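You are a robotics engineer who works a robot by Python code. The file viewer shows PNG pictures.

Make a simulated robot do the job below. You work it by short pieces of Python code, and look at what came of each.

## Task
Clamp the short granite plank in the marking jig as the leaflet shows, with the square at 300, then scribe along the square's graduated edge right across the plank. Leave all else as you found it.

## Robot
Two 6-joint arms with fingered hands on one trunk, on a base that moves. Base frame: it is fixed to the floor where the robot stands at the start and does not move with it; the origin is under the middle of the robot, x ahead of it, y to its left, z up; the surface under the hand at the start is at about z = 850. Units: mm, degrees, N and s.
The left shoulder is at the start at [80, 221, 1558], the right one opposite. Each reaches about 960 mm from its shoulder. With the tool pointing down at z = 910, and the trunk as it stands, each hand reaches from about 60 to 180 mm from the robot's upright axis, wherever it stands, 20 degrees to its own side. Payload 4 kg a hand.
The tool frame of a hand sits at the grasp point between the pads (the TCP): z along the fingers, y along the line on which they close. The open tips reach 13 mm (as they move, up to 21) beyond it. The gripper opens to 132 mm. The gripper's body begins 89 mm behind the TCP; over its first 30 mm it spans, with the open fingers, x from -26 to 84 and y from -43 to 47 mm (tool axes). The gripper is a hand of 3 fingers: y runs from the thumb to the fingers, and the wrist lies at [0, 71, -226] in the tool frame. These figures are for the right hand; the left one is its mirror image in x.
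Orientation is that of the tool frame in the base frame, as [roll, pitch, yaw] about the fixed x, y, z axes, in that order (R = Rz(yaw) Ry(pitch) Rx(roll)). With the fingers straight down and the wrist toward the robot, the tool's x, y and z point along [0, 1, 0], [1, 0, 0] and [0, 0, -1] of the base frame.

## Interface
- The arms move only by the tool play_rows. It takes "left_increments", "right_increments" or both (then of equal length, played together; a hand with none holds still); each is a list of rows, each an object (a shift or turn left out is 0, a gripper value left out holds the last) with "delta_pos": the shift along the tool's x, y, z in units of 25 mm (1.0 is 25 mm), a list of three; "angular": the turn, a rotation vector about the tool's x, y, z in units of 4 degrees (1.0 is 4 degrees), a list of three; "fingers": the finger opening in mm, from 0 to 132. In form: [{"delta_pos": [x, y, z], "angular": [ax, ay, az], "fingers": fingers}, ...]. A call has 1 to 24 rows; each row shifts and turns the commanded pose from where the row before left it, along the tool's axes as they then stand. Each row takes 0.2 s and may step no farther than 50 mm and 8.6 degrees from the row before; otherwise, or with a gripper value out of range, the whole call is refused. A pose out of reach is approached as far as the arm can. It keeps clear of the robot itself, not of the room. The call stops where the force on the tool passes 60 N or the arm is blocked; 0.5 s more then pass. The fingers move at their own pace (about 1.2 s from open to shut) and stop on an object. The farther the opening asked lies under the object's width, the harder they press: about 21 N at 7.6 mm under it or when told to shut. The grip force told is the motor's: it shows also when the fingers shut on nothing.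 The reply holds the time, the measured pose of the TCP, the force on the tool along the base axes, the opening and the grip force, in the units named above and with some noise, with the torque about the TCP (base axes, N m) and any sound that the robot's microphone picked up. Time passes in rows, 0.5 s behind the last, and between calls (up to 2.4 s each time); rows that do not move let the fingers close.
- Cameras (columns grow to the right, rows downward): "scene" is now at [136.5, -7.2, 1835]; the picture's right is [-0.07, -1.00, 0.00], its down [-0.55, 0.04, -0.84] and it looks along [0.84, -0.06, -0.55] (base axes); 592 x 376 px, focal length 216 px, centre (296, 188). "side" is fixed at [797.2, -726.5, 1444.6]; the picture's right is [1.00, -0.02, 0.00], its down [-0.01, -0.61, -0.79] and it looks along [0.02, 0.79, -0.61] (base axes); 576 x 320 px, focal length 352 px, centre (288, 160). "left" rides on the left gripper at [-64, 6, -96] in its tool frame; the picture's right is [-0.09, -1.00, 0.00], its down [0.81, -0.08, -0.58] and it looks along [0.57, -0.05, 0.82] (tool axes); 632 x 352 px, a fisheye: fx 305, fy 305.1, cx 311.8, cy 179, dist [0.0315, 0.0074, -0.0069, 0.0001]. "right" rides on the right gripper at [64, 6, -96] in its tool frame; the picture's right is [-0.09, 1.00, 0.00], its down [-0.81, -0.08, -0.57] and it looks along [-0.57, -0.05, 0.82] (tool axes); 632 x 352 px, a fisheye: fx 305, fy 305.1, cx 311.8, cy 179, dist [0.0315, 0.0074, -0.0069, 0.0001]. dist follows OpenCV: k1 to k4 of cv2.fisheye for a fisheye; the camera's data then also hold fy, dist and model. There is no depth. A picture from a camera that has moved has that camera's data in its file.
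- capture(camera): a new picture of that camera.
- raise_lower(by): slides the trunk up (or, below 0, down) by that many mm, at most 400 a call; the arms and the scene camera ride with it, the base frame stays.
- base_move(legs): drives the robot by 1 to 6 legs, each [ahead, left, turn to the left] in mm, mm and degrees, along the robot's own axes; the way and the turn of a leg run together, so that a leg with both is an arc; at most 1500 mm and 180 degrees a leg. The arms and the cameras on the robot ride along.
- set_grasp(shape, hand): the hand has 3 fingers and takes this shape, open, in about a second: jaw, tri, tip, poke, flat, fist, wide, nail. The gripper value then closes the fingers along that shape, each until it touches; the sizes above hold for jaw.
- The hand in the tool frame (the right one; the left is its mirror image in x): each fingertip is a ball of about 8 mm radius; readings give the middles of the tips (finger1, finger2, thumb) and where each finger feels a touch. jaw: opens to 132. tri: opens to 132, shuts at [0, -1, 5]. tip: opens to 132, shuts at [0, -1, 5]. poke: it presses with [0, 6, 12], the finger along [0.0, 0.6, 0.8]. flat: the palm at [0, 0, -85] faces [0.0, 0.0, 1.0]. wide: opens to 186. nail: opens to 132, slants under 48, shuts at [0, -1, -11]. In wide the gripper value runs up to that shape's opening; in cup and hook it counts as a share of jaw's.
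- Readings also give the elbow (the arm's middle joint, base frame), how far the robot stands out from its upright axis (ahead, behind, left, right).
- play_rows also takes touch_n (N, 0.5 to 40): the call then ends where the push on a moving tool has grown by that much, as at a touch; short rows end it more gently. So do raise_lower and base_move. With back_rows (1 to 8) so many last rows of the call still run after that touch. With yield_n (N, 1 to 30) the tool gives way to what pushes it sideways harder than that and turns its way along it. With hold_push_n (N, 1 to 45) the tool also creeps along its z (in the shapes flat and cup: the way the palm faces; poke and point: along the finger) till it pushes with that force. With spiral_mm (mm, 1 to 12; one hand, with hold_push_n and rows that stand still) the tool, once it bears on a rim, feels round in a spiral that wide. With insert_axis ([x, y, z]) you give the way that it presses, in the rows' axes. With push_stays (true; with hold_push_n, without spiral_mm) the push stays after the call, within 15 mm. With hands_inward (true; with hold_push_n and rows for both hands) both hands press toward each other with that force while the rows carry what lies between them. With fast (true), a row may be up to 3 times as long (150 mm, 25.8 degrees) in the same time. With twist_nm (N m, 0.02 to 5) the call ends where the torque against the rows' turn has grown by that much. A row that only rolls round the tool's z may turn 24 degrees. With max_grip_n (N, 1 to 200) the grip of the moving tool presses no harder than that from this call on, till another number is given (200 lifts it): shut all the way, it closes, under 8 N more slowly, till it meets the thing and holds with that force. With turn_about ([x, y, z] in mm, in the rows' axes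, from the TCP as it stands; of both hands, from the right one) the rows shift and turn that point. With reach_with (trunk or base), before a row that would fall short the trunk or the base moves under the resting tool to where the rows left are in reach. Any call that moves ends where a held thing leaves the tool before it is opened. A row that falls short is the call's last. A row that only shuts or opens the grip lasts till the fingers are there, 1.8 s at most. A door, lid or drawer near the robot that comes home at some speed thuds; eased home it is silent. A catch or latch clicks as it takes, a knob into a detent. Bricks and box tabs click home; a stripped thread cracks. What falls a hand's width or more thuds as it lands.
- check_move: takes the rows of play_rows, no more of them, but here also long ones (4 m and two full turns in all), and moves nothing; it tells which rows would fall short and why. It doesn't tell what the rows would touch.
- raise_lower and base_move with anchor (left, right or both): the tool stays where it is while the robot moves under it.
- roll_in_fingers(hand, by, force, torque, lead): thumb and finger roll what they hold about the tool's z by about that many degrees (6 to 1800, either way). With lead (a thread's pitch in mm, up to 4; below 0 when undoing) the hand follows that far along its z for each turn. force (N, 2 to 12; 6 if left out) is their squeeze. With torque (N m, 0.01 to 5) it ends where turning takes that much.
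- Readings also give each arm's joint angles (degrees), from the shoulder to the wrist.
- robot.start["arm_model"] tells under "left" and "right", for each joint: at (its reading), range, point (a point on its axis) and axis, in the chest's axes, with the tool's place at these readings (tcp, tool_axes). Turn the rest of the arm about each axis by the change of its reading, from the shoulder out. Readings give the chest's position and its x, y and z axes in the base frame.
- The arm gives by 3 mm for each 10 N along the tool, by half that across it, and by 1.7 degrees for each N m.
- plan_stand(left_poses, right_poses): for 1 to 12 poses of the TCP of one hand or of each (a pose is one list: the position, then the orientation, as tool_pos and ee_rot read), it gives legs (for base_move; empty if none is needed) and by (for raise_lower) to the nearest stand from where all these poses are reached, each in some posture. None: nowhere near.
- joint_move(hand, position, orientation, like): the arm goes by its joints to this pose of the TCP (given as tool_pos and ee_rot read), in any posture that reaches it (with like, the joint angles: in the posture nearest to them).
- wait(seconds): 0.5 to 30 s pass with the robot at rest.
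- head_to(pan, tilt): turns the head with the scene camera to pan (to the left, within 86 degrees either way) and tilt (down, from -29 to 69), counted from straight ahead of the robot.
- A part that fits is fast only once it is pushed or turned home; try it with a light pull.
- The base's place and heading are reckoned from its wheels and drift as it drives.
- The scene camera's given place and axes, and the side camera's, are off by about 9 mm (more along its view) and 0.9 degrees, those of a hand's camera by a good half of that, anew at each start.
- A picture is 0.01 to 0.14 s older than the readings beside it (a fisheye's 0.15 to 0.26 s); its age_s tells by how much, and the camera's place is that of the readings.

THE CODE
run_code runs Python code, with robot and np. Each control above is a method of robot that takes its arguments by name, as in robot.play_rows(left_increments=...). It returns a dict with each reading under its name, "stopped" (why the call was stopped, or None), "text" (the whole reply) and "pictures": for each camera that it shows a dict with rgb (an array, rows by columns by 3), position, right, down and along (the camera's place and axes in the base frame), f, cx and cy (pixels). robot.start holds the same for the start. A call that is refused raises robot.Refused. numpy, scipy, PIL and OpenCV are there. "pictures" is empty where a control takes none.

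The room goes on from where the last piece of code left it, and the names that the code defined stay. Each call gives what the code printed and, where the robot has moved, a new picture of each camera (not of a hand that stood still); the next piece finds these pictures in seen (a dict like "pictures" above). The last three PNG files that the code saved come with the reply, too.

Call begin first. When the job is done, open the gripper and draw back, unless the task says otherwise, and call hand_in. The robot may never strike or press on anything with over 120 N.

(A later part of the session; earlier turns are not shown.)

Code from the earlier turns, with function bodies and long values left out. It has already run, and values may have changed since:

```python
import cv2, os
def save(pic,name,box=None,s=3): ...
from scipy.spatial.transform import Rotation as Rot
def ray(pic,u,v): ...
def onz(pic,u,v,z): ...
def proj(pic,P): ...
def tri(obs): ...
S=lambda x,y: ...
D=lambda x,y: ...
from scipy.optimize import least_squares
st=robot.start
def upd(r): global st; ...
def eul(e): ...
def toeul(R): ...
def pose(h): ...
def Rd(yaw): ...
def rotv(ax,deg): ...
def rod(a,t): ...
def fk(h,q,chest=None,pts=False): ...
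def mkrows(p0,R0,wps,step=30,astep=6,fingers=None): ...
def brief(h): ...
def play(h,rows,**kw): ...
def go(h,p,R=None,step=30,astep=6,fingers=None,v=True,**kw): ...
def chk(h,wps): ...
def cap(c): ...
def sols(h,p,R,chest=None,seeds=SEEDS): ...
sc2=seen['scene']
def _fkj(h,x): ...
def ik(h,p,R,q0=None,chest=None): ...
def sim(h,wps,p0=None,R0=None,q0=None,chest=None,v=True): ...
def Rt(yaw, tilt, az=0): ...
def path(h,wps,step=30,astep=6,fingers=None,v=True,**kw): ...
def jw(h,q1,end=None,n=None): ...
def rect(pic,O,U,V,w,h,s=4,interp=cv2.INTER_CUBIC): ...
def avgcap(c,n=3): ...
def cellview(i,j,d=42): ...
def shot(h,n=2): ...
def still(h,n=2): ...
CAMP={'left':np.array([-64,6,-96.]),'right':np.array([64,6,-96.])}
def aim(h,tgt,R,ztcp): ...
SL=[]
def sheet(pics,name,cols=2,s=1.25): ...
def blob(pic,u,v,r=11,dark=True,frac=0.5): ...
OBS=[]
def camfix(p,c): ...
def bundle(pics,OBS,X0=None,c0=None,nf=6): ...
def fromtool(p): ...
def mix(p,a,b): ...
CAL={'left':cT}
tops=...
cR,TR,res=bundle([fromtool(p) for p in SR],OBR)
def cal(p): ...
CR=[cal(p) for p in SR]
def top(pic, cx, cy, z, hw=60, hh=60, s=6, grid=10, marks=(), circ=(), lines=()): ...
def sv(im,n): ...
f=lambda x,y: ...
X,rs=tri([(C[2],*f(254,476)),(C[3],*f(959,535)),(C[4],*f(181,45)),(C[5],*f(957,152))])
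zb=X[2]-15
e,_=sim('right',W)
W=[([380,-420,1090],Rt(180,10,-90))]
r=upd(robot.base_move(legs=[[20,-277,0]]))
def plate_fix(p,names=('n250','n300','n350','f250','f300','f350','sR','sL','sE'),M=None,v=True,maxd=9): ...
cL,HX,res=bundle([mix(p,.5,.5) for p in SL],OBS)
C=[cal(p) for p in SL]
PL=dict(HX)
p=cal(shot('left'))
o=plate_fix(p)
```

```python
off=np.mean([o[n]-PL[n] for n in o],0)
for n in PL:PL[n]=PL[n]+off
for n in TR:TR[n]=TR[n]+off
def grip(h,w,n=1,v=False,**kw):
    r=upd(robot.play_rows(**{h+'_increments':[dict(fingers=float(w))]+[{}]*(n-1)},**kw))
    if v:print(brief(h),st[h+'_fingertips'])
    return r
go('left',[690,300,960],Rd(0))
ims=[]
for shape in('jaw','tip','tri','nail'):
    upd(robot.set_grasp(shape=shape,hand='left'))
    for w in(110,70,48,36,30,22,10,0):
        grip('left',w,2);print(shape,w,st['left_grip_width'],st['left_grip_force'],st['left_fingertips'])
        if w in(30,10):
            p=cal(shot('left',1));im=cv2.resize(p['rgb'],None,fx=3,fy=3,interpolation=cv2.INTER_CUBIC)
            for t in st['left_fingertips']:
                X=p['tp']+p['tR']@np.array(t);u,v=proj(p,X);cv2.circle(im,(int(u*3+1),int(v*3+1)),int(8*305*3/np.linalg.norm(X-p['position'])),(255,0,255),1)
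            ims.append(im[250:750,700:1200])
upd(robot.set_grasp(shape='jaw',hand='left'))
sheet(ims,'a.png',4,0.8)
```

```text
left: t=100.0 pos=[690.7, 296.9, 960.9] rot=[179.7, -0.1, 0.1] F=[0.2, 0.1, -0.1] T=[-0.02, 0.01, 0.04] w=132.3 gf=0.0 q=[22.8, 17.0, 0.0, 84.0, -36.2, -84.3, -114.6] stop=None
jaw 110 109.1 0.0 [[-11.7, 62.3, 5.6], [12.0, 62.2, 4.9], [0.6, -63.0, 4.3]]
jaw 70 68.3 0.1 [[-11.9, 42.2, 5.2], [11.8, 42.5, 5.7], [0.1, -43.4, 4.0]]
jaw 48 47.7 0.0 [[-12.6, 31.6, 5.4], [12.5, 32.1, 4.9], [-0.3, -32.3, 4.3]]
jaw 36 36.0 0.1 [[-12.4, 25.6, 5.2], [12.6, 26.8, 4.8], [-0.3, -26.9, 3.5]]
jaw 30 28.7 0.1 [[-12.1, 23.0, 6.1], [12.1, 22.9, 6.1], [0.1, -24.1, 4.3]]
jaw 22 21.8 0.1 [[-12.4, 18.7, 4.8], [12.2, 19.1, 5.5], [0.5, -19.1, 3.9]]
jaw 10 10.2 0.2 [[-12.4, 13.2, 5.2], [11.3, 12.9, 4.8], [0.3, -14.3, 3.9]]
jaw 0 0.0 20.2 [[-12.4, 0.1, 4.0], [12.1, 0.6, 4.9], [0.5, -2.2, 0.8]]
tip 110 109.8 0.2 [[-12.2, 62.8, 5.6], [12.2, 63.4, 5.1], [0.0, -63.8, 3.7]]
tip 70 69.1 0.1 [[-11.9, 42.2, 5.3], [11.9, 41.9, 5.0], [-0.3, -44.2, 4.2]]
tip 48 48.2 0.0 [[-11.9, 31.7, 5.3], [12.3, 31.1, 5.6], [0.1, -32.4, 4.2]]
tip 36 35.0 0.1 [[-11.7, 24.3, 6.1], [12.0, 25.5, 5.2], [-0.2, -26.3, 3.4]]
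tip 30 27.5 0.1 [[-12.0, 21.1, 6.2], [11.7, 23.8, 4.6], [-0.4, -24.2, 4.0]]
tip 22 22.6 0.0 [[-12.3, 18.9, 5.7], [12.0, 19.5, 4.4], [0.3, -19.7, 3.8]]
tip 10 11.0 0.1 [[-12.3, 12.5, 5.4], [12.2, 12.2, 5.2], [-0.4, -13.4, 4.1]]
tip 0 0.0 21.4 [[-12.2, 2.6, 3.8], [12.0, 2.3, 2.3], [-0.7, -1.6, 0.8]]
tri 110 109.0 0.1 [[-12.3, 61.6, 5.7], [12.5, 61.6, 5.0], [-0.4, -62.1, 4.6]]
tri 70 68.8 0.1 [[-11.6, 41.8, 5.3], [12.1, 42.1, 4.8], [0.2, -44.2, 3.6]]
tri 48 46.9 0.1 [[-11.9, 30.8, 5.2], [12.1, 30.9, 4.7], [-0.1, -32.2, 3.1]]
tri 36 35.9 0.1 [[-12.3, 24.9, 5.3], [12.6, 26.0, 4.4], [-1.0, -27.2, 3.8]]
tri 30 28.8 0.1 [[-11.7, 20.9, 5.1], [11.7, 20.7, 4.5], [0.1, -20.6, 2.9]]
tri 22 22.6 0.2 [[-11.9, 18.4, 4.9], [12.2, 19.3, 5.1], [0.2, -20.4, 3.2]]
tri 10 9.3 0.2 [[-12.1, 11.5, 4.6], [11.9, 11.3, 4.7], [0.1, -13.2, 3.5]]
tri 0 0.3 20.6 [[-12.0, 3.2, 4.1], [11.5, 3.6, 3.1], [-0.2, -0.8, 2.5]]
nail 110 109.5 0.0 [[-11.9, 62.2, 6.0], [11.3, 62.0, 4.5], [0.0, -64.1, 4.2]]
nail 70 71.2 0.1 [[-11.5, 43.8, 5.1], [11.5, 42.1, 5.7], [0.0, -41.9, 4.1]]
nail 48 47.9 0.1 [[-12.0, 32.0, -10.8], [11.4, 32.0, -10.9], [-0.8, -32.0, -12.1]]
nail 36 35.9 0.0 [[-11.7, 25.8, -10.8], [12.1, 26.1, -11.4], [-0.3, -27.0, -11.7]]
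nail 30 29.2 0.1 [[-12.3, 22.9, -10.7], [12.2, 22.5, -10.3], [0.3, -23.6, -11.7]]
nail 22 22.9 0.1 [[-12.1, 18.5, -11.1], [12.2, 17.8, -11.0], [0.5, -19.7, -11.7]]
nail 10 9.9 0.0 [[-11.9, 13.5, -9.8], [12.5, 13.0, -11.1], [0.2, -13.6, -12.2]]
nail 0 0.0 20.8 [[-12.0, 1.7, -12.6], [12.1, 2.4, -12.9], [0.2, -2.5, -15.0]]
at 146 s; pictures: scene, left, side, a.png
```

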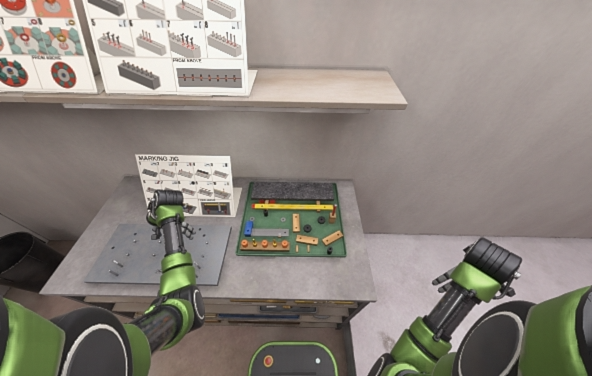

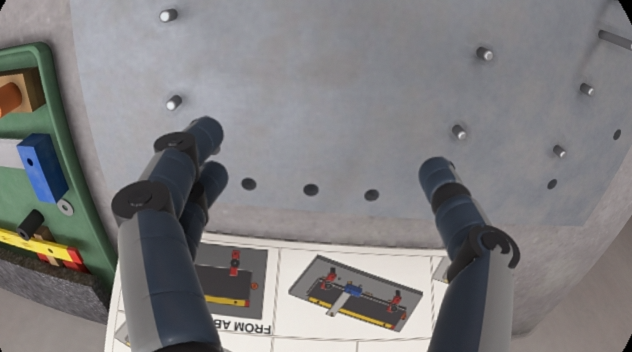

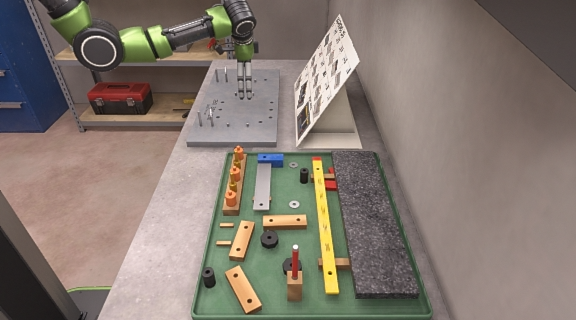

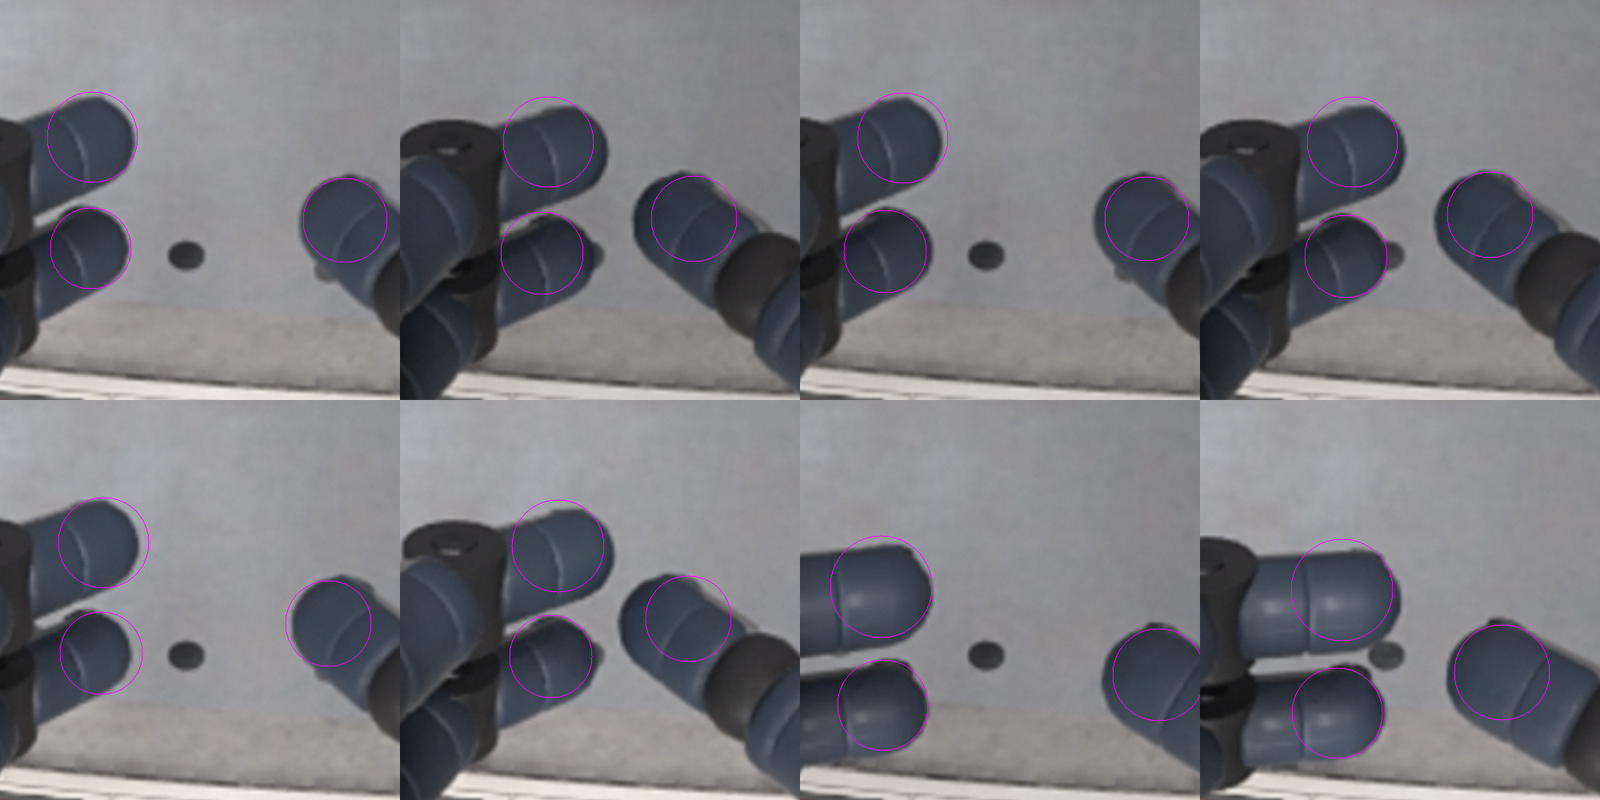

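```python
def fine(h,p,R=None,tol=0.35,atol=0.15,n=3,**kw):
    for i in range(n):
        p0,R0=pose(h)
        if R is None:R=R0
        if np.linalg.norm(p0-p)<tol and np.degrees(Rot.from_matrix(R0.T@R).magnitude())<atol:break
        r=play(h,mkrows(p0,R0,[(p,R)])+[{}],**kw)
        if r['stopped']:print('STOP',r['stopped']);break
    return st
def rel(h,d,step=5,pad=0,v=True,**kw):
    p0,R0=pose(h);r=play(h,mkrows(p0,R0,[(p0+np.array(d,float),R0)],step)+[{}]*pad,**kw)
    if v:print(brief(h))
    return r
grip('left',40,2)
go('left',[690,300,900],Rd(0),step=15)
for i in range(3):
    go('left',[690,300,900],Rd(0))
r=rel('left',[0,0,-20],step=1,touch_n=3);print(r['text'])
r=upd(robot.wait(seconds=.6));print(brief('left'),r['left_mean force'])
rel('left',[0,0,20])
```

```text
left: t=150.2 pos=[691.2, 303.1, 898.8] rot=[-179.7, 0.1, 0.1] F=[0.0, -0.2, -0.7] T=[0.01, 0.01, -0.01] w=41.6 gf=0.1 q=[23.2, 17.4, 0.0, 73.0, -37.7, -75.6, -108.4] stop=None
left: t=151.0 pos=[690.3, 299.6, 899.6] rot=[-179.7, 0.1, 0.0] F=[-0.2, 0.4, 0.1] T=[-0.01, -0.01, -0.03] w=41.6 gf=0.0 q=[22.9, 17.0, 0.0, 73.8, -37.7, -76.0, -108.5] stop=None
left: t=152.0 pos=[688.5, 299.7, 899.9] rot=[179.8, -0.3, 0.0] F=[0.1, -0.1, -0.4] T=[0.0, -0.01, 0.0] w=41.6 gf=0.1 q=[23.2, 16.8, 0.0, 74.3, -37.0, -75.9, -108.8] stop=None
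left: t=152.6 pos=[691.3, 298.6, 902.1] rot=[179.8, 0.2, 0.0] F=[-0.7, 0.2, 1.0] T=[-0.02, 0.0, 0.01] w=41.6 gf=0.1 q=[23.1, 17.4, 0.0, 73.5, -37.2, -76.1, -108.8] stop=None
left: t=156.8 pos=[690.6, 297.7, 885.9] rot=[179.5, 0.3, 0.0] F=[0.1, -0.4, -0.1] T=[0.0, 0.04, 0.04] w=41.1 gf=0.1 q=[23.0, 17.5, 0.0, 70.8, -37.6, -74.3, -107.2] stop=stopped in row 18 (left hand): the force on the tool changed by as much as was asked; the commanded pose now lies on the row's line, as far along as the tool got
time_s: 156.8
left_tool_pos: [690.6, 297.7, 885.9]
left_ee_rot: [179.5, 0.3, 0.0]
left_force: [0.1, -0.4, -0.1]
left_torque: [0.0, 0.04, 0.04]
left_grip_width: 41.1
left_grip_force: 0.1
left_shape: jaw
left_fingertips: [[-11.2, 28.3, 4.9], [12.1, 27.6, 4.1], [0.0, -29.4, 3.6]]
left_joint angles: [23.0, 17.5, 0.0, 70.8, -37.6, -74.3, -107.2]
left_elbow: [375.9, 96.8, 1162.7]
right_tool_pos: [488.3, -680.1, 1091.5]
right_ee_rot: [-174.8, 1.7, -155.3]
right_force: [0.0, -0.1, -0.5]
right_torque: [0.0, 0.01, 0.02]
right_grip_width: 131.8
right_grip_force: 0.0
right_shape: jaw
right_fingertips: [[11.4, 74.1, 4.8], [-12.3, 74.0, 4.8], [0.2, -74.7, 3.6]]
right_joint angles: [44.0, -7.5, 0.0, 135.1, -13.9, -84.4, -162.0]
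right_elbow: [230.2, -402.0, 1132.3]
left joints allow a turn about the tool's z of: [50.0, -290.0]
trunk travel left (down, up): [-761.0, 79.0]
robot x, y, heading: [156.3, -183.4, 0.1]
stands out: [582.0, 290.0, 551.0, 579.0]
chest position: [162.2, -184.1, 1507.8]
chest axes: [[1.0, 0.0027, -0.0018], [-0.0027, 1.0, -0.0002], [0.0018, 0.0002, 1.0]]
head pan, tilt: [0.0, 50.0]
stopped in row 18 (left hand): the force on the tool changed by as much as was asked; the commanded pose now lies on the row's line, as far along as the tool got
left: t=157.4 pos=[690.6, 297.7, 886.0] rot=[179.7, 0.2, 0.0] F=[0.6, -0.1, -0.1] T=[0.01, -0.04, 0.01] w=41.3 gf=0.1 q=[23.0, 17.5, 0.0, 70.8, -37.6, -74.3, -107.1] stop=None [-0.22, -0.36, -0.01]
left: t=158.7 pos=[689.9, 297.0, 907.3] rot=[179.7, 0.2, 0.0] F=[-0.6, 0.3, 0.1] T=[0.0, 0.03, 0.02] w=41.1 gf=0.2 q=[23.0, 17.1, 0.0, 74.6, -37.1, -77.0, -109.3] stop=None
at 159 s; pictures: scene, left, side
```

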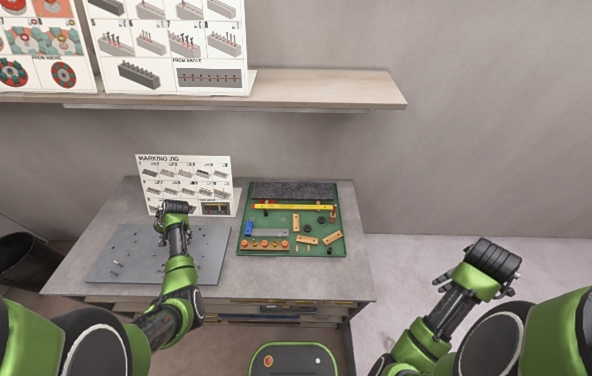

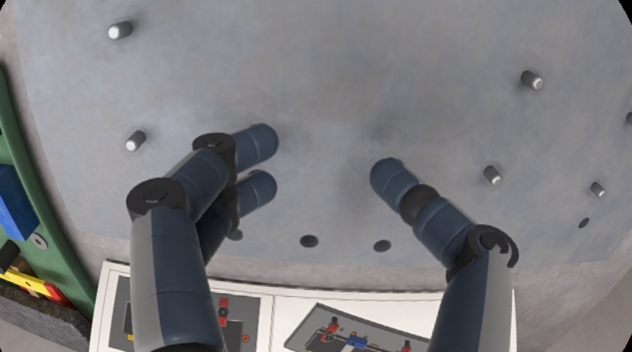

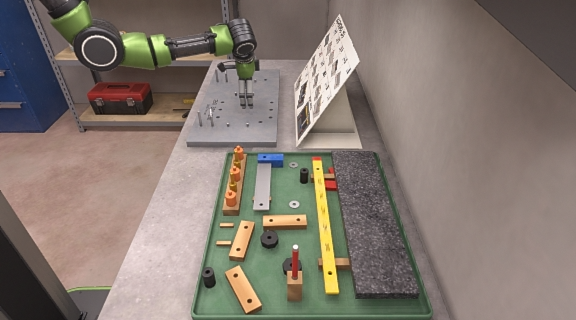

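```python
CMD={h:pose(h) for h in('left','right')}
def integ(p,R,rows):
    for r in rows:
        p=p+R@np.array(r.get('delta_pos',[0,0,0]))*25
        R=R@Rot.from_rotvec(np.radians(np.array(r.get('angular',[0,0,0]))*4)).as_matrix()
    return p,R
go('left',[650,300,990],Rd(0));grip('left',132,2)
CMD['left']=pose('left')
HN=('n250','n300','n350','f250','f300','f350','sR','sL','sE')
def holes(p,names=HN,M=None,maxd=6):
    M=M or PL;out=[]
    for n in names:
        u,w=proj(p,M[n])
        if not(15<u<617 and 13<w<339):continue
        d=M[n]-p['position'];r=np.linalg.norm(d)
        b=blob(p,u,w,r=int(max(11,10*305/r)))
        if b is None:continue
        X=onz(p,b[0],b[1],M[n][2]);dia=b[2]*r/305/np.sqrt(-d[2]/r)
        if 11.3<dia<14 and np.linalg.norm(X-M[n])<maxd: out.append((n,b[0],b[1]))
    return out
def atpose(p,tp,tR):
    q=dict(p);q['tp']=np.array(tp,float);q['tR']=tR
    return camfix(fromtool(q),CAL[p['h']])
def pnp(p,ob,M=None,sp=1.5,sr=0.15,spx=0.2):
    M=M or PL;X=np.array([M[o[0]] for o in ob]);U=np.array([o[1:] for o in ob])
    mk=lambda x:atpose(p,p['tp']+x[:3],Rot.from_rotvec(np.radians(x[3:])).as_matrix()@p['tR'])
    s=least_squares(lambda x:np.r_[(proj(mk(x),X)-U).ravel()/spx,x[:3]/sp,x[3:]/sr],np.zeros(6))
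    return mk(s.x),s.x,np.sqrt(np.mean(s.fun[:-6]**2))*spx
for d in ([0,0,0],[1,0,0],[1,0,0],[-1,0,0],[-1,0,0],[0,1,0],[0,-1,0],[0,0,1],[0,0,-1],[5,5,0],[-5,-5,0],[0,0,-30],[0,0,30],[0,30,0],[0,-30,0]):
    p0,R0=CMD['left'];rows=mkrows(p0,R0,[(p0+d,R0)],10)+[{}]*2
    play('left',rows);CMD['left']=integ(p0,R0,rows)
    s=shot('left',1);q=atpose(s,*CMD['left']);ob=holes(q);q2,x,e=pnp(q,ob,sr=0.02)
    print(d,len(ob),'pnp-cmd',x[:3],'e %.2f'%e,'read-cmd',s['tp']-CMD['left'][0],'cam-cmd',s['position']-CMD['left'][1]@CAMP['left']-CMD['left'][0])
```

```text
left: t=160.1 pos=[649.9, 303.1, 988.2] rot=[179.9, 0.0, 0.0] F=[0.8, -0.7, 0.8] T=[0.0, 0.03, -0.01] w=41.1 gf=0.0 q=[25.5, 12.2, 0.0, 95.2, -35.2, -88.0, -120.4] stop=None
[0, 0, 0] 8 pnp-cmd [ 0.01 -0.1  -0.27] e 0.25 read-cmd [0. 0. 0.] cam-cmd [ 1.2  -0.07  0.79]
[1, 0, 0] 8 pnp-cmd [-0.26 -0.7  -0.02] e 0.25 read-cmd [ 0.2 -2.2  0.6] cam-cmd [ 2.   -0.97  1.19]
[1, 0, 0] 8 pnp-cmd [-0.14 -0.83  0.31] e 0.24 read-cmd [ 0.3 -1.5  0.9] cam-cmd [ 0.4  -1.17  1.49]
[-1, 0, 0] 8 pnp-cmd [ 0.36 -1.62  0.86] e 0.24 read-cmd [-1.4 -1.7  1.4] cam-cmd [ 1.9  -1.87  2.49]
[-1, 0, 0] 8 pnp-cmd [-0.06 -1.42  0.18] e 0.25 read-cmd [-1.2 -2.5  0.2] cam-cmd [ 1.1  -1.57  0.89]
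[0, 1, 0] 8 pnp-cmd [-0.05 -1.45  0.41] e 0.25 read-cmd [-0.2 -1.8  0.6] cam-cmd [ 1.3  -0.37  2.09]
[0, -1, 0] 8 pnp-cmd [-0.01 -0.97  0.71] e 0.23 read-cmd [-0.9 -1.3  1. ] cam-cmd [ 2.4  -1.77  0.09]
[0, 0, 1] 7 pnp-cmd [-0.7  -1.59 -0.75] e 0.21 read-cmd [-1.7 -1.1  0.8] cam-cmd [ 0.6  -0.57 -0.01]
[0, 0, -1] 8 pnp-cmd [-0.63 -1.45  0.37] e 0.24 read-cmd [-1.3 -1.   2. ] cam-cmd [ 0.9  -0.47  1.19]
[5, 5, 0] 6 pnp-cmd [-0.89 -2.74  0.85] e 0.25 read-cmd [-1.5 -2.2  1.4] cam-cmd [ 1.   -1.77  1.79]
[-5, -5, 0] 8 pnp-cmd [ 0.84 -0.87  0.44] e 0.24 read-cmd [ 0.  -2.5  0.5] cam-cmd [ 2.   -2.47  0.99]
[0, 0, -30] 9 pnp-cmd [-0.52 -1.33  2.16] e 0.27 read-cmd [-1.  -0.9  1.4] cam-cmd [ 0.1  -2.37  0.69]
[0, 0, 30] 6 pnp-cmd [-0.69 -1.4   0.13] e 0.11 read-cmd [-0.4 -1.4 -0.4] cam-cmd [ 1.8  -1.47  0.39]
[0, 30, 0] 6 pnp-cmd [-0.82 -2.56  0.1 ] e 0.12 read-cmd [-1.1 -1.  -0.2] cam-cmd [-0.4  -0.77  1.29]
[0, -30, 0] 8 pnp-cmd [-0.77  0.61  0.23] e 0.19 read-cmd [-1.3 -0.4  0.8] cam-cmd [ 0.9  -0.27  1.39]
at 174 s; pictures: scene, left, side
```

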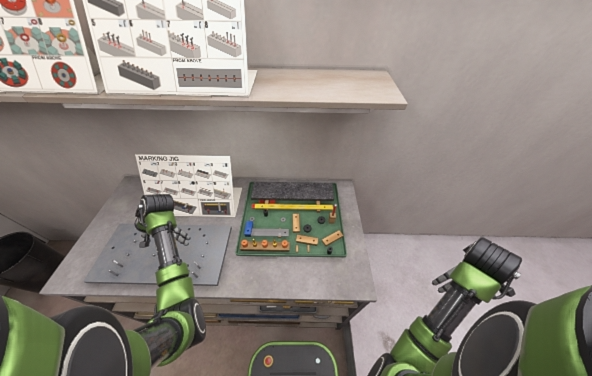

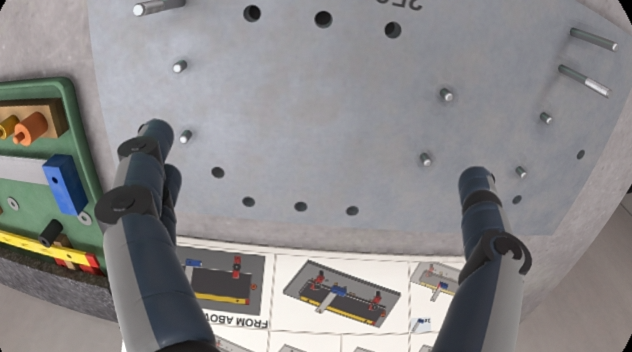

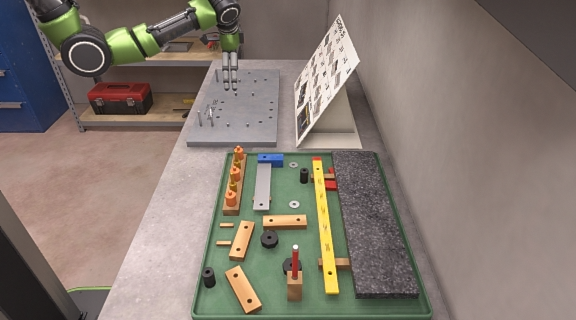

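```python
def resync(h): CMD[h]=pose(h)
def run(h,rows,**kw):
    for i in range(0,len(rows),24):
        ch=rows[i:i+24]
        r=upd(robot.play_rows(**{h+'_increments':ch},**kw))
        p0,R0=CMD[h]
        if r['stopped'] or any(k in kw for k in('hold_push_n','yield_n','reach_with')):
            pe,Re=integ(p0,R0,ch);pm,Rm=pose(h);d=pe-p0;L=np.linalg.norm(d)
            straight=np.degrees(Rot.from_matrix(R0.T@Re).magnitude())<0.01
            if 'touch_n' in kw and L>0.1 and straight and 'changed by as much' in str(r['stopped']) and 'back_rows' not in kw:
                CMD[h]=(p0+d/L*np.clip((pm-p0)@d/L,0,L),R0)
            else: CMD[h]=(pm,Re if np.degrees(Rot.from_matrix(Rm.T@Re).magnitude())<0.7 else Rm)
            if r['stopped']:return r
        else: CMD[h]=integ(p0,R0,ch)
    return r
def path(h,wps,step=30,astep=6,fingers=None,v=True,pad=0,check=True,**kw):
    p0,R0=CMD[h]
    if check:
        e,_=sim(h,wps,v=False)
        if e>4: sim(h,wps);raise Exception('not in reach')
    r=run(h,mkrows(p0,R0,wps,step,astep,fingers)+[{}]*pad,**kw)
    if r['stopped'] and 'touch_n' not in kw: print(brief(h));raise Exception('stopped')
    pm,Rm=pose(h);p1,R1=CMD[h]
    if np.linalg.norm(pm-p1)>5 and not r['stopped']:print('!! off',pm-p1)
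    if not kw and np.linalg.norm(p1-p0)>60:
        CMD[h]=(p1+.2*(pm-p1),Rot.from_rotvec(.2*Rot.from_matrix(Rm@R1.T).as_rotvec()).as_matrix()@R1)
    if v: print(brief(h))
    return r
def go(h,p,R=None,**kw): return path(h,[(p,R)],**kw)
def rel(h,d,step=10,**kw): return path(h,[(CMD[h][0]+np.array(d,float),None)],step=step,**kw)
def trunk(z):
    by=z-st['chest position'][2];r=upd(robot.raise_lower(by=float(by)))
    for h in CMD:CMD[h]=(pose(h)[0],CMD[h][1])
    print('trunk',r['chest position'],r['stopped'])
def reach(h,poses,zs=(1560,1510,1460,1410,1360),dxy=(0,0)):
    for z in zs:
        cp=np.array(st['chest position'],float);cp[2]=z;cp[:2]+=dxy;s=''
        for p,R in poses:
            q,e=ik(h,p,R,[0,30,0,60,-40,-90,-100],(cp,np.eye(3)))
            s+=(' [%d %d %d]'%(q[3],q[5],q[6]) if e<1 else ' [--%d]'%e)
        print(z,s)
resync('right')
CMD['left']=(CMD['left'][0]+[-.6,-1.4,.7],CMD['left'][1])
reach('left',[([812,-194,867],Rd(0)),([812,-194,960],Rd(0)),([727,-358,867],Rd(-60)),([727,-358,1020],Rd(-60)),([716,-242,867],Rd(-10)),([665,197,886],Rd(0)),([665,197,980],Rd(0)),([670,513,886],Rd(0)),([670,513,980],Rd(0)),([672,595,900],Rd(0))])
```

```text
1560  [--77] [--27] [--56] [50 -80 -100] [--24] [72 -76 -94] [90 -89 -104] [--39] [47 -58 -122] [--84]
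1510  [--49] [--1] [--10] [59 -86 -106] [28 -90 -56] [83 -83 -99] [97 -95 -109] [30 -49 -113] [58 -66 -127] [--51]
1460  [--21] [38 -105 -66] [34 -70 -92] [66 -92 -111] [48 -101 -64] [91 -89 -105] [104 -101 -114] [48 -59 -123] [66 -73 -132] [--11]
1410  [20 -95 -58] [49 -112 -72] [49 -79 -100] [71 -98 -115] [59 -109 -70] [98 -96 -110] [109 -107 -120] [59 -67 -128] [72 -80 -135] [32 -55 -127]
1360  [40 -106 -67] [--24] [59 -86 -105] [74 -103 -119] [--4] [104 -102 -115] [112 -113 -125] [67 -74 -132] [76 -86 -139] [45 -64 -133]
at 174 s; pictures: none, as the robot has not moved
```

```python
go('left',[680,150,1095],Rd(-10));trunk(1405)
def look(h,n=2,w=0.5):
    upd(robot.wait(seconds=w));s=shot(h,n)
    q=cal(s);return q
grip('left',132)
go('left',[740,-170,990],Rd(-8));A=look('left')
go('left',[790,-194,945],Rd(0));B=look('left')
def hole_at(p,X,rr=4.4,frac=0.4):
    u,v=proj(p,X);r=np.linalg.norm(np.array(X)-p['position']);px=rr*305/r
    b=blob(p,u,v,r=int(px*1.6+3),frac=frac)
    return b
for n in('b3n','b3f','b2l','w1','sqB'):
    print(n,TR[n],[ (onz(q,*hole_at(q,TR[n])[:2],TR[n][2]) if hole_at(q,TR[n]) else None) for q in(A,B)])
sheet([top(A,800,-200,868,70,70,5),top(B,800,-200,868,70,70,5)],'a.png',2,1)
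```

```text
left: t=176.6 pos=[678.2, 150.2, 1095.9] rot=[-179.9, -0.1, -10.0] F=[-0.4, 0.0, 0.0] T=[0.0, -0.01, -0.01] w=131.3 gf=0.2 q=[5.7, 14.0, 0.0, 111.7, -40.3, -107.6, -124.7] stop=None
trunk [160.7, -185.6, 1408.2] None
[ 740. -170.  990.] err 46.2 [ -29.7    32.79    0.     81.52  -44.85 -115.    -90.63]
Traceback (most recent call last):
  File "code34", line 7, in <module>
    go('left',[740,-170,990],Rd(-8));A=look('left')
    ~~^^^^^^^^^^^^^^^^^^^^^^^^^^^^^^
  File "code33", line 30, in go
    def go(h,p,R=None,**kw): return path(h,[(p,R)],**kw)
                                    ~~~~^^^^^^^^^^^^^^^^
  File "code33", line 21, in path
    if e>4: sim(h,wps);raise Exception('not in reach')
                       ^^^^^^^^^^^^^^^^^^^^^^^^^^^^^^^
Exception: not in reach
at 179 s; pictures: scene, right, left, side
```

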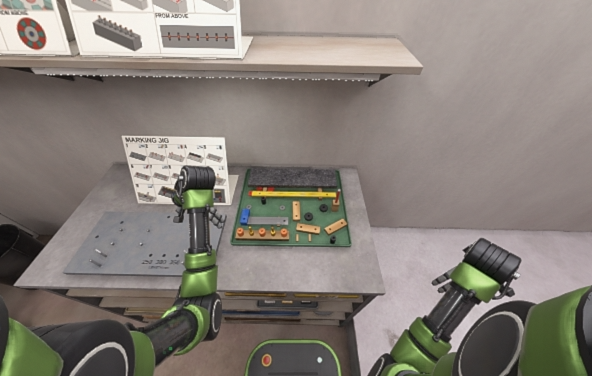

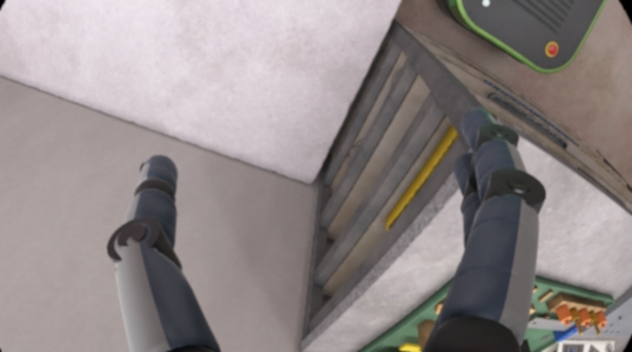

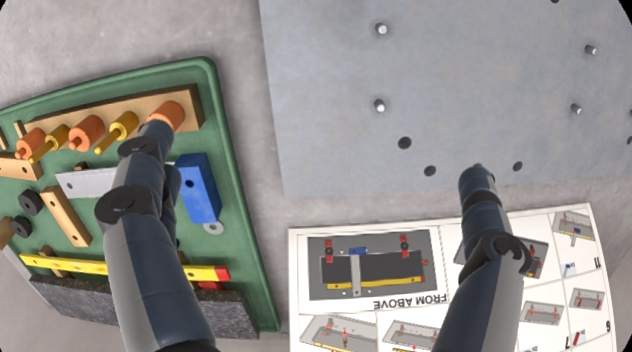

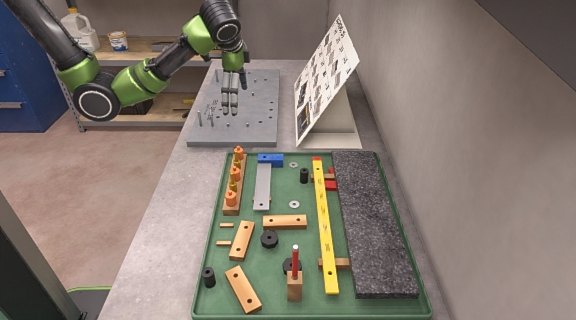

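```python
go('left',[730,-160,985],Rd(-30));A=look('left')
go('left',[795,-190,935],Rt(-5,3));B=look('left')
def hole_at(p,X,rr=4.4,frac=0.4):
    u,v=proj(p,X);r=np.linalg.norm(np.array(X)-p['position']);px=rr*305/r
    if not(10<u<622 and 8<v<344):return None
    b=blob(p,u,v,r=int(px*1.6+3),frac=frac)
    return b
for n in('b3n','b3f','b2l','w1','sqB'):
    print(n,TR[n],[ (onz(q,*hole_at(q,TR[n])[:2],TR[n][2]) if hole_at(q,TR[n]) else None) for q in(A,B)])
sheet([top(A,800,-200,868,70,70,5),top(B,800,-200,868,70,70,5)],'a.png',2,1)
```

```text
left: t=181.3 pos=[725.9, -161.2, 984.8] rot=[-179.9, 0.3, -30.2] F=[-0.1, 0.5, 0.0] T=[-0.02, -0.03, 0.01] w=131.3 gf=0.1 q=[-29.9, 26.0, 0.0, 91.4, -43.4, -110.4, -108.8] stop=None
left: t=183.4 pos=[794.4, -190.2, 936.0] rot=[-179.4, -3.1, -5.1] F=[0.4, 0.1, -0.4] T=[0.03, -0.03, -0.01] w=131.3 gf=0.1 q=[-29.2, 39.5, 0.0, 59.9, -40.6, -110.3, -75.8] stop=None
b3n [ 774.43 -193.82  867.92] [array([ 776.17, -196.09,  867.92]), array([ 776.66, -194.46,  867.92])]
b3f [ 835.49 -193.08  866.85] [array([ 838.56, -195.45,  866.85]), array([ 839.34, -193.11,  866.85])]
b2l [ 721.36 -212.82  868.03] [array([ 721.54, -215.1 ,  868.03]), None]
w1 [ 828.13 -131.04  853.48] [array([ 831.33, -131.59,  853.48]), array([ 833.61, -129.78,  853.48])]
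sqB [ 751.46 -143.34  865.48] [array([ 752.51, -144.13,  865.48]), array([ 752.43, -141.63,  865.48])]
at 184 s; pictures: scene, left, side, a.png
```

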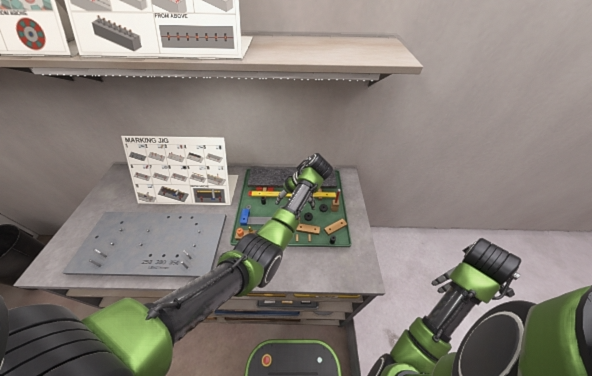

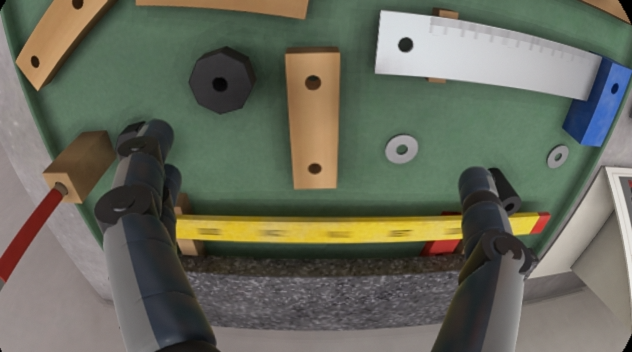

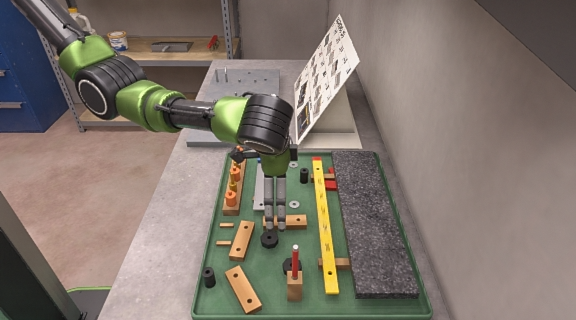

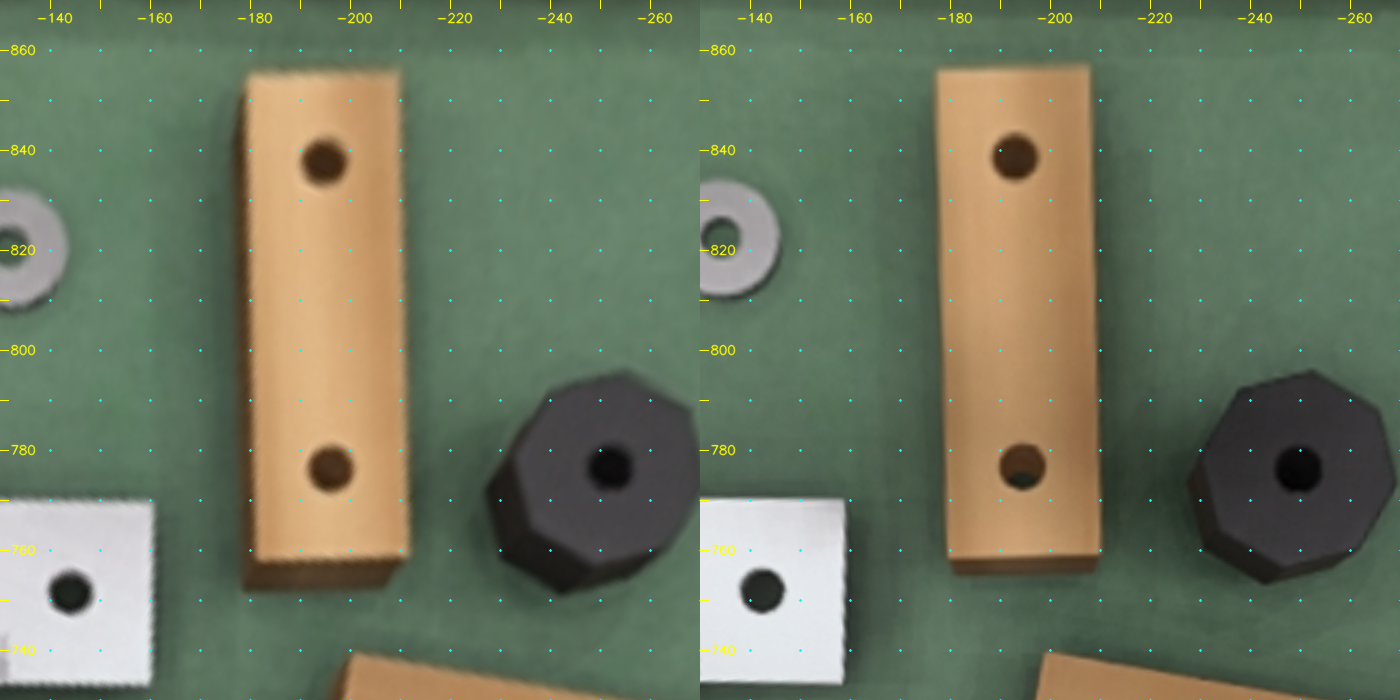

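```python
from scipy.optimize import brentq
def pair(p,X1,X2,L,rr=4.4):
    b1=hole_at(p,X1,rr);b2=hole_at(p,X2,rr)
    z=brentq(lambda z:np.linalg.norm(onz(p,*b1[:2],z)-onz(p,*b2[:2],z))-L,800,p['position'][2]-20)
    a,b=onz(p,*b1[:2],z),onz(p,*b2[:2],z)
    dia=[bb[2]*np.linalg.norm(X-p['position'])/305/np.sqrt((p['position'][2]-z)/np.linalg.norm(X-p['position'])) for bb,X in((b1,a),(b2,b))]
    print(a,b,'mid',(a+b)/2,'ang %.2f'%np.degrees(np.arctan2(*(b-a)[1::-1])),np.round(dia,1))
    return a,b
for q in(A,B):a,b=pair(q,TR['b3n']+[1,0,0],TR['b3f']+[3,0,0],60)
for n in('b3n','b3f','w1','sqB'):
    print(n,tri([(q,*hole_at(q,TR[n]+[2,0,0])[:2]) for q in(A,B)]))
print(np.linalg.norm(PL['pRf']-PL['pRn']),np.linalg.norm(PL['pMf']-PL['pMn']),np.linalg.norm(PL['pLf']-PL['pLn']))
for k,v in PL.items():print(k,v)
```

```text
[ 773.47 -194.7   873.05] [ 833.46 -193.54  873.05] mid [ 803.46 -194.12  873.05] ang 1.11 [8.6 9.2]
[ 774.82 -194.5   873.02] [ 834.8  -193.09  873.02] mid [ 804.81 -193.79  873.02] ang 1.35 [8.9 8.4]
b3n (array([ 774.69, -194.78,  871.86]), [array([0.6, 0.4]), array([-0.5, -0.9])])
b3f (array([ 833.34, -193.23,  874.08]), [array([0.3, 0.5]), array([-0.2, -0.8])])
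w1 (array([ 826.94, -131.48,  860.34]), [array([0.3, 0.4]), array([-0.1, -0.7])])
sqB (array([ 750.73, -143.68,  870.94]), [array([0.5, 0.5]), array([-0.4, -0.9])])
60.55199573980124 60.041468063928725 59.7261621885399
f250 [765.62 348.08 871.83]
f300 [764.6  297.98 871.71]
f350 [764.14 247.85 871.38]
n250 [597.19 351.53 870.83]
n300 [596.24 301.34 870.91]
n350 [595.28 251.29 870.96]
sE [671.61 595.26 871.75]
sL [738.53 531.63 871.34]
sR [733.02 220.29 870.9 ]
pLf [699.73 512.2  881.  ]
pLn [640.02 513.26 881.27]
pMf [698.43 401.99 880.32]
pMn [638.4  402.97 881.04]
pRf [695.46 195.96 878.36]
pRn [634.93 197.1  879.01]
postL [557.38 514.79 923.34]
postR [551.19 193.38 916.85]
studL [591.83 514.19 934.21]
studR [586.99 198.69 932.96]
at 184 s; pictures: none, as the robot has not moved
```

```python
grip('left',44,2)
path('left',[([810,-193.8,905],Rd(1.3))],step=15,pad=1)
q=look('left');a,b=pair(q,[775,-194.5,873],[835,-193,873],60)
rel('left',[0,0,-22],step=8)
r=rel('left',[0,0,-16],step=1.5,touch_n=3)
q=look('left');save(q,'a.png',(166,40,466,260),4)
```

```text
left: t=187.2 pos=[809.9, -195.6, 901.3] rot=[-179.7, -0.1, 1.0] F=[0.3, 0.0, -0.3] T=[-0.04, -0.05, 0.01] w=42.9 gf=0.1 q=[-28.1, 48.3, 0.0, 38.3, -36.0, -105.3, -64.9] stop=None
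[ 774.05 -195.23  872.32] [ 834.04 -193.85  872.32] mid [ 804.04 -194.54  872.32] ang 1.32 [9.1 8.6]
left: t=189.6 pos=[809.5, -193.5, 880.9] rot=[-179.7, -0.1, 1.0] F=[-0.1, 1.1, 0.3] T=[0.0, 0.02, -0.01] w=42.9 gf=0.0 q=[-28.0, 49.5, 0.0, 33.0, -35.4, -101.9, -62.5] stop=None
left: t=192.2 pos=[809.1, -195.5, 870.4] rot=[-179.8, -0.1, 1.0] F=[0.5, 1.7, 0.8] T=[-0.01, -0.04, 0.0] w=42.7 gf=0.0 q=[-28.1, 51.1, 0.0, 28.1, -35.0, -99.2, -60.5] stop=stopped in row 11 (left hand): the force on the tool changed by as much as was asked; the commanded pose now lies on the row's line, as far along as the tool got
at 193 s; pictures: scene, left, side, a.png
```

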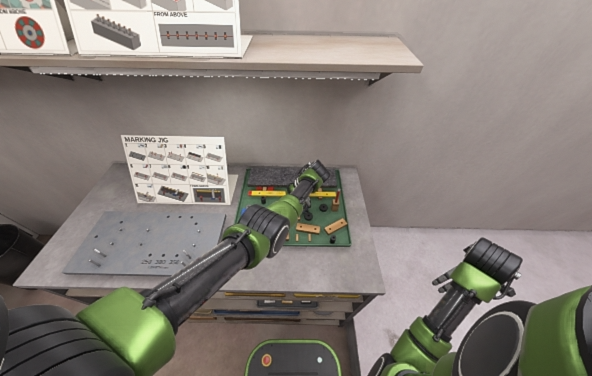

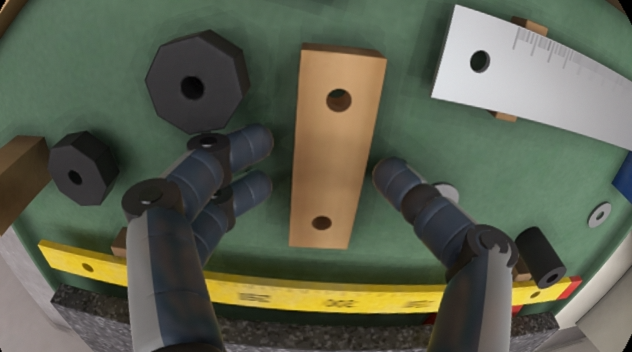

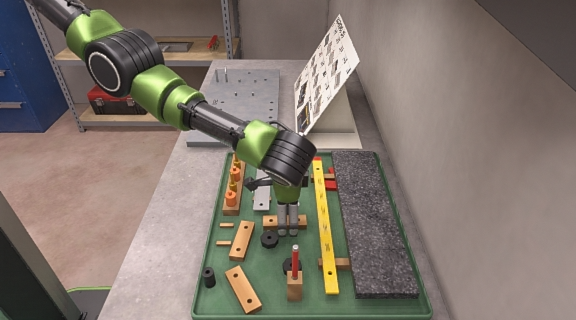

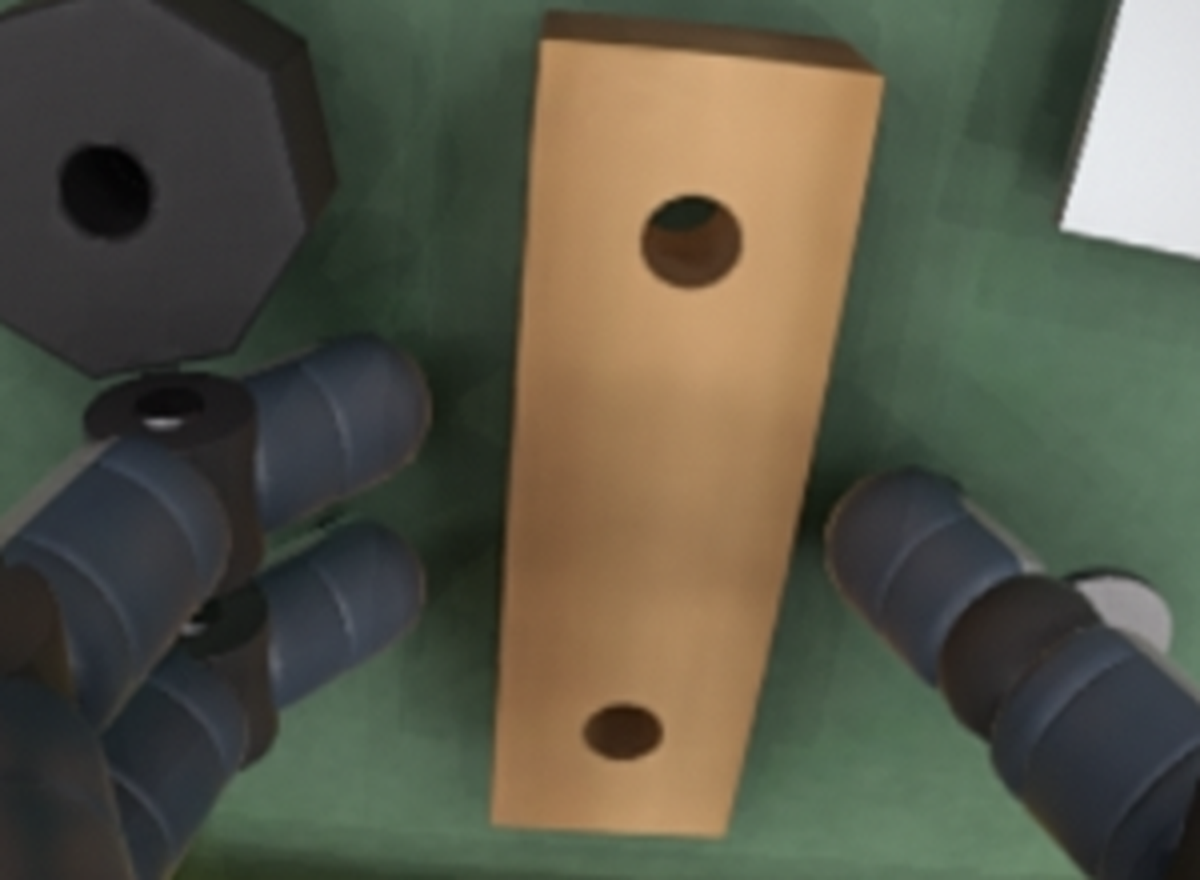

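```python
def toolcam(p):  # the picture with its camera in the tool frame
    return atpose(p,np.zeros(3),np.eye(3))
def inhand_pair(p,X1,X2,L,rr=4.4,z=None):
    q=toolcam(p);b1=hole_at(q,X1,rr);b2=hole_at(q,X2,rr)
    zz=brentq(lambda z:np.linalg.norm(onz(q,*b1[:2],z)-onz(q,*b2[:2],z))-L,-60,80)
    if z is None:z=zz
    a,b=onz(q,*b1[:2],z),onz(q,*b2[:2],z)
    print('tool:',a,b,'mid',(a+b)/2,'ang %.2f'%np.degrees(np.arctan2(*(b-a)[1::-1])),'zfit %.1f'%zz)
    return a,b
rel('left',[0,0.5,2],pad=1)
q=look('left');inhand_pair(q,[-35,-1,0],[25,-1,0],60)
grip('left',0,3,v=True)
q=look('left');inhand_pair(q,[-35,-1,0],[25,-1,0],60)
rel('left',[0,0,10],step=3);rel('left',[0,0,40])
q=look('left');ha,hb=inhand_pair(q,[-35,-1,0],[25,-1,0],60);save(q,'a.png',(166,40,466,260),4);print(st['text'])
```

```text
left: t=193.4 pos=[810.3, -194.1, 872.5] rot=[-179.7, -0.1, 1.0] F=[0.9, 0.2, 0.3] T=[-0.02, 0.03, 0.0] w=42.7 gf=0.0 q=[-28.0, 50.7, 0.0, 29.2, -35.1, -99.7, -61.0] stop=None
tool: [-36.07   0.54   0.71] [23.93  0.25  0.71] mid [-6.07  0.4   0.71] ang -0.28 zfit 0.7
left: t=195.4 pos=[810.7, -194.3, 872.3] rot=[-179.7, -0.1, 1.0] F=[-0.2, -1.1, -0.6] T=[-0.03, 0.05, -0.01] w=25.5 gf=20.8 q=[-28.0, 50.9, 0.0, 28.6, -35.1, -99.5, -60.8] stop=None [[-11.3, 22.2, 4.4], [11.2, 21.9, 5.4], [-0.7, -18.8, 3.5]]
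tool: [-36.13   2.9   -0.32] [23.87  2.64 -0.32] mid [-6.13  2.77 -0.32] ang -0.25 zfit -0.3
left: t=197.3 pos=[810.3, -192.5, 881.6] rot=[-179.7, -0.1, 1.0] F=[0.4, 0.4, 0.5] T=[0.02, 0.04, 0.01] w=25.6 gf=21.2 q=[-27.9, 49.2, 0.0, 33.6, -35.5, -102.1, -62.8] stop=None
left: t=198.6 pos=[808.2, -193.0, 922.0] rot=[-179.8, -0.1, 1.0] F=[-0.1, 0.3, -0.7] T=[-0.02, -0.01, 0.01] w=25.6 gf=20.7 q=[-28.0, 46.7, 0.0, 45.0, -36.9, -109.3, -68.1] stop=None
tool: [-36.28   2.72  -0.6 ] [23.71  2.14 -0.6 ] mid [-6.28  2.43 -0.6 ] ang -0.55 zfit -0.6
time_s: 199.1
left_tool_pos: [808.1, -192.9, 922.0]
left_ee_rot: [-179.7, -0.1, 1.0]
left_force: [-0.3, 0.7, -0.4]
left_mean force: [0.38, -0.01, 0.14]
left_torque: [-0.02, 0.0, 0.0]
left_grip_width: 25.6
left_grip_force: 20.9
left_shape: jaw
left_fingertips: [[-11.3, 22.2, 4.4], [11.8, 22.6, 5.0], [-0.7, -18.8, 3.5]]
left_touch: [[-12.3, 17.0, 5.4], [11.5, 16.0, 4.6], [0.2, -13.6, 3.7]]
left_joint angles: [-28.0, 46.7, 0.0, 45.0, -36.9, -109.4, -68.1]
left_elbow: [503.6, -106.0, 1177.4]
right_tool_pos: [488.9, -681.7, 987.1]
right_ee_rot: [-174.9, 1.7, -155.3]
right_force: [0.3, -0.8, 0.0]
right_mean force: [-0.31, -0.15, 0.06]
right_torque: [-0.01, -0.02, -0.01]
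right_grip_width: 131.8
right_grip_force: 0.0
right_shape: jaw
right_fingertips: [[11.4, 74.1, 4.8], [-12.3, 74.0, 4.8], [0.2, -74.7, 3.6]]
right_joint angles: [44.1, -7.5, 0.0, 135.2, -13.8, -84.4, -162.1]
right_elbow: [231.7, -397.3, 1029.4]
trunk travel left (down, up): [-658.0, 182.0]
robot x, y, heading: [156.3, -183.4, 0.1]
stands out: [700.0, 290.0, 316.0, 581.0]
chest position: [163.2, -186.9, 1406.0]
chest axes: [[1.0, 0.0027, -0.0024], [-0.0027, 1.0, 0.0012], [0.0024, -0.0012, 1.0]]
head pan, tilt: [0.0, 50.0]
at 199 s; pictures: scene, left, side, a.png
```

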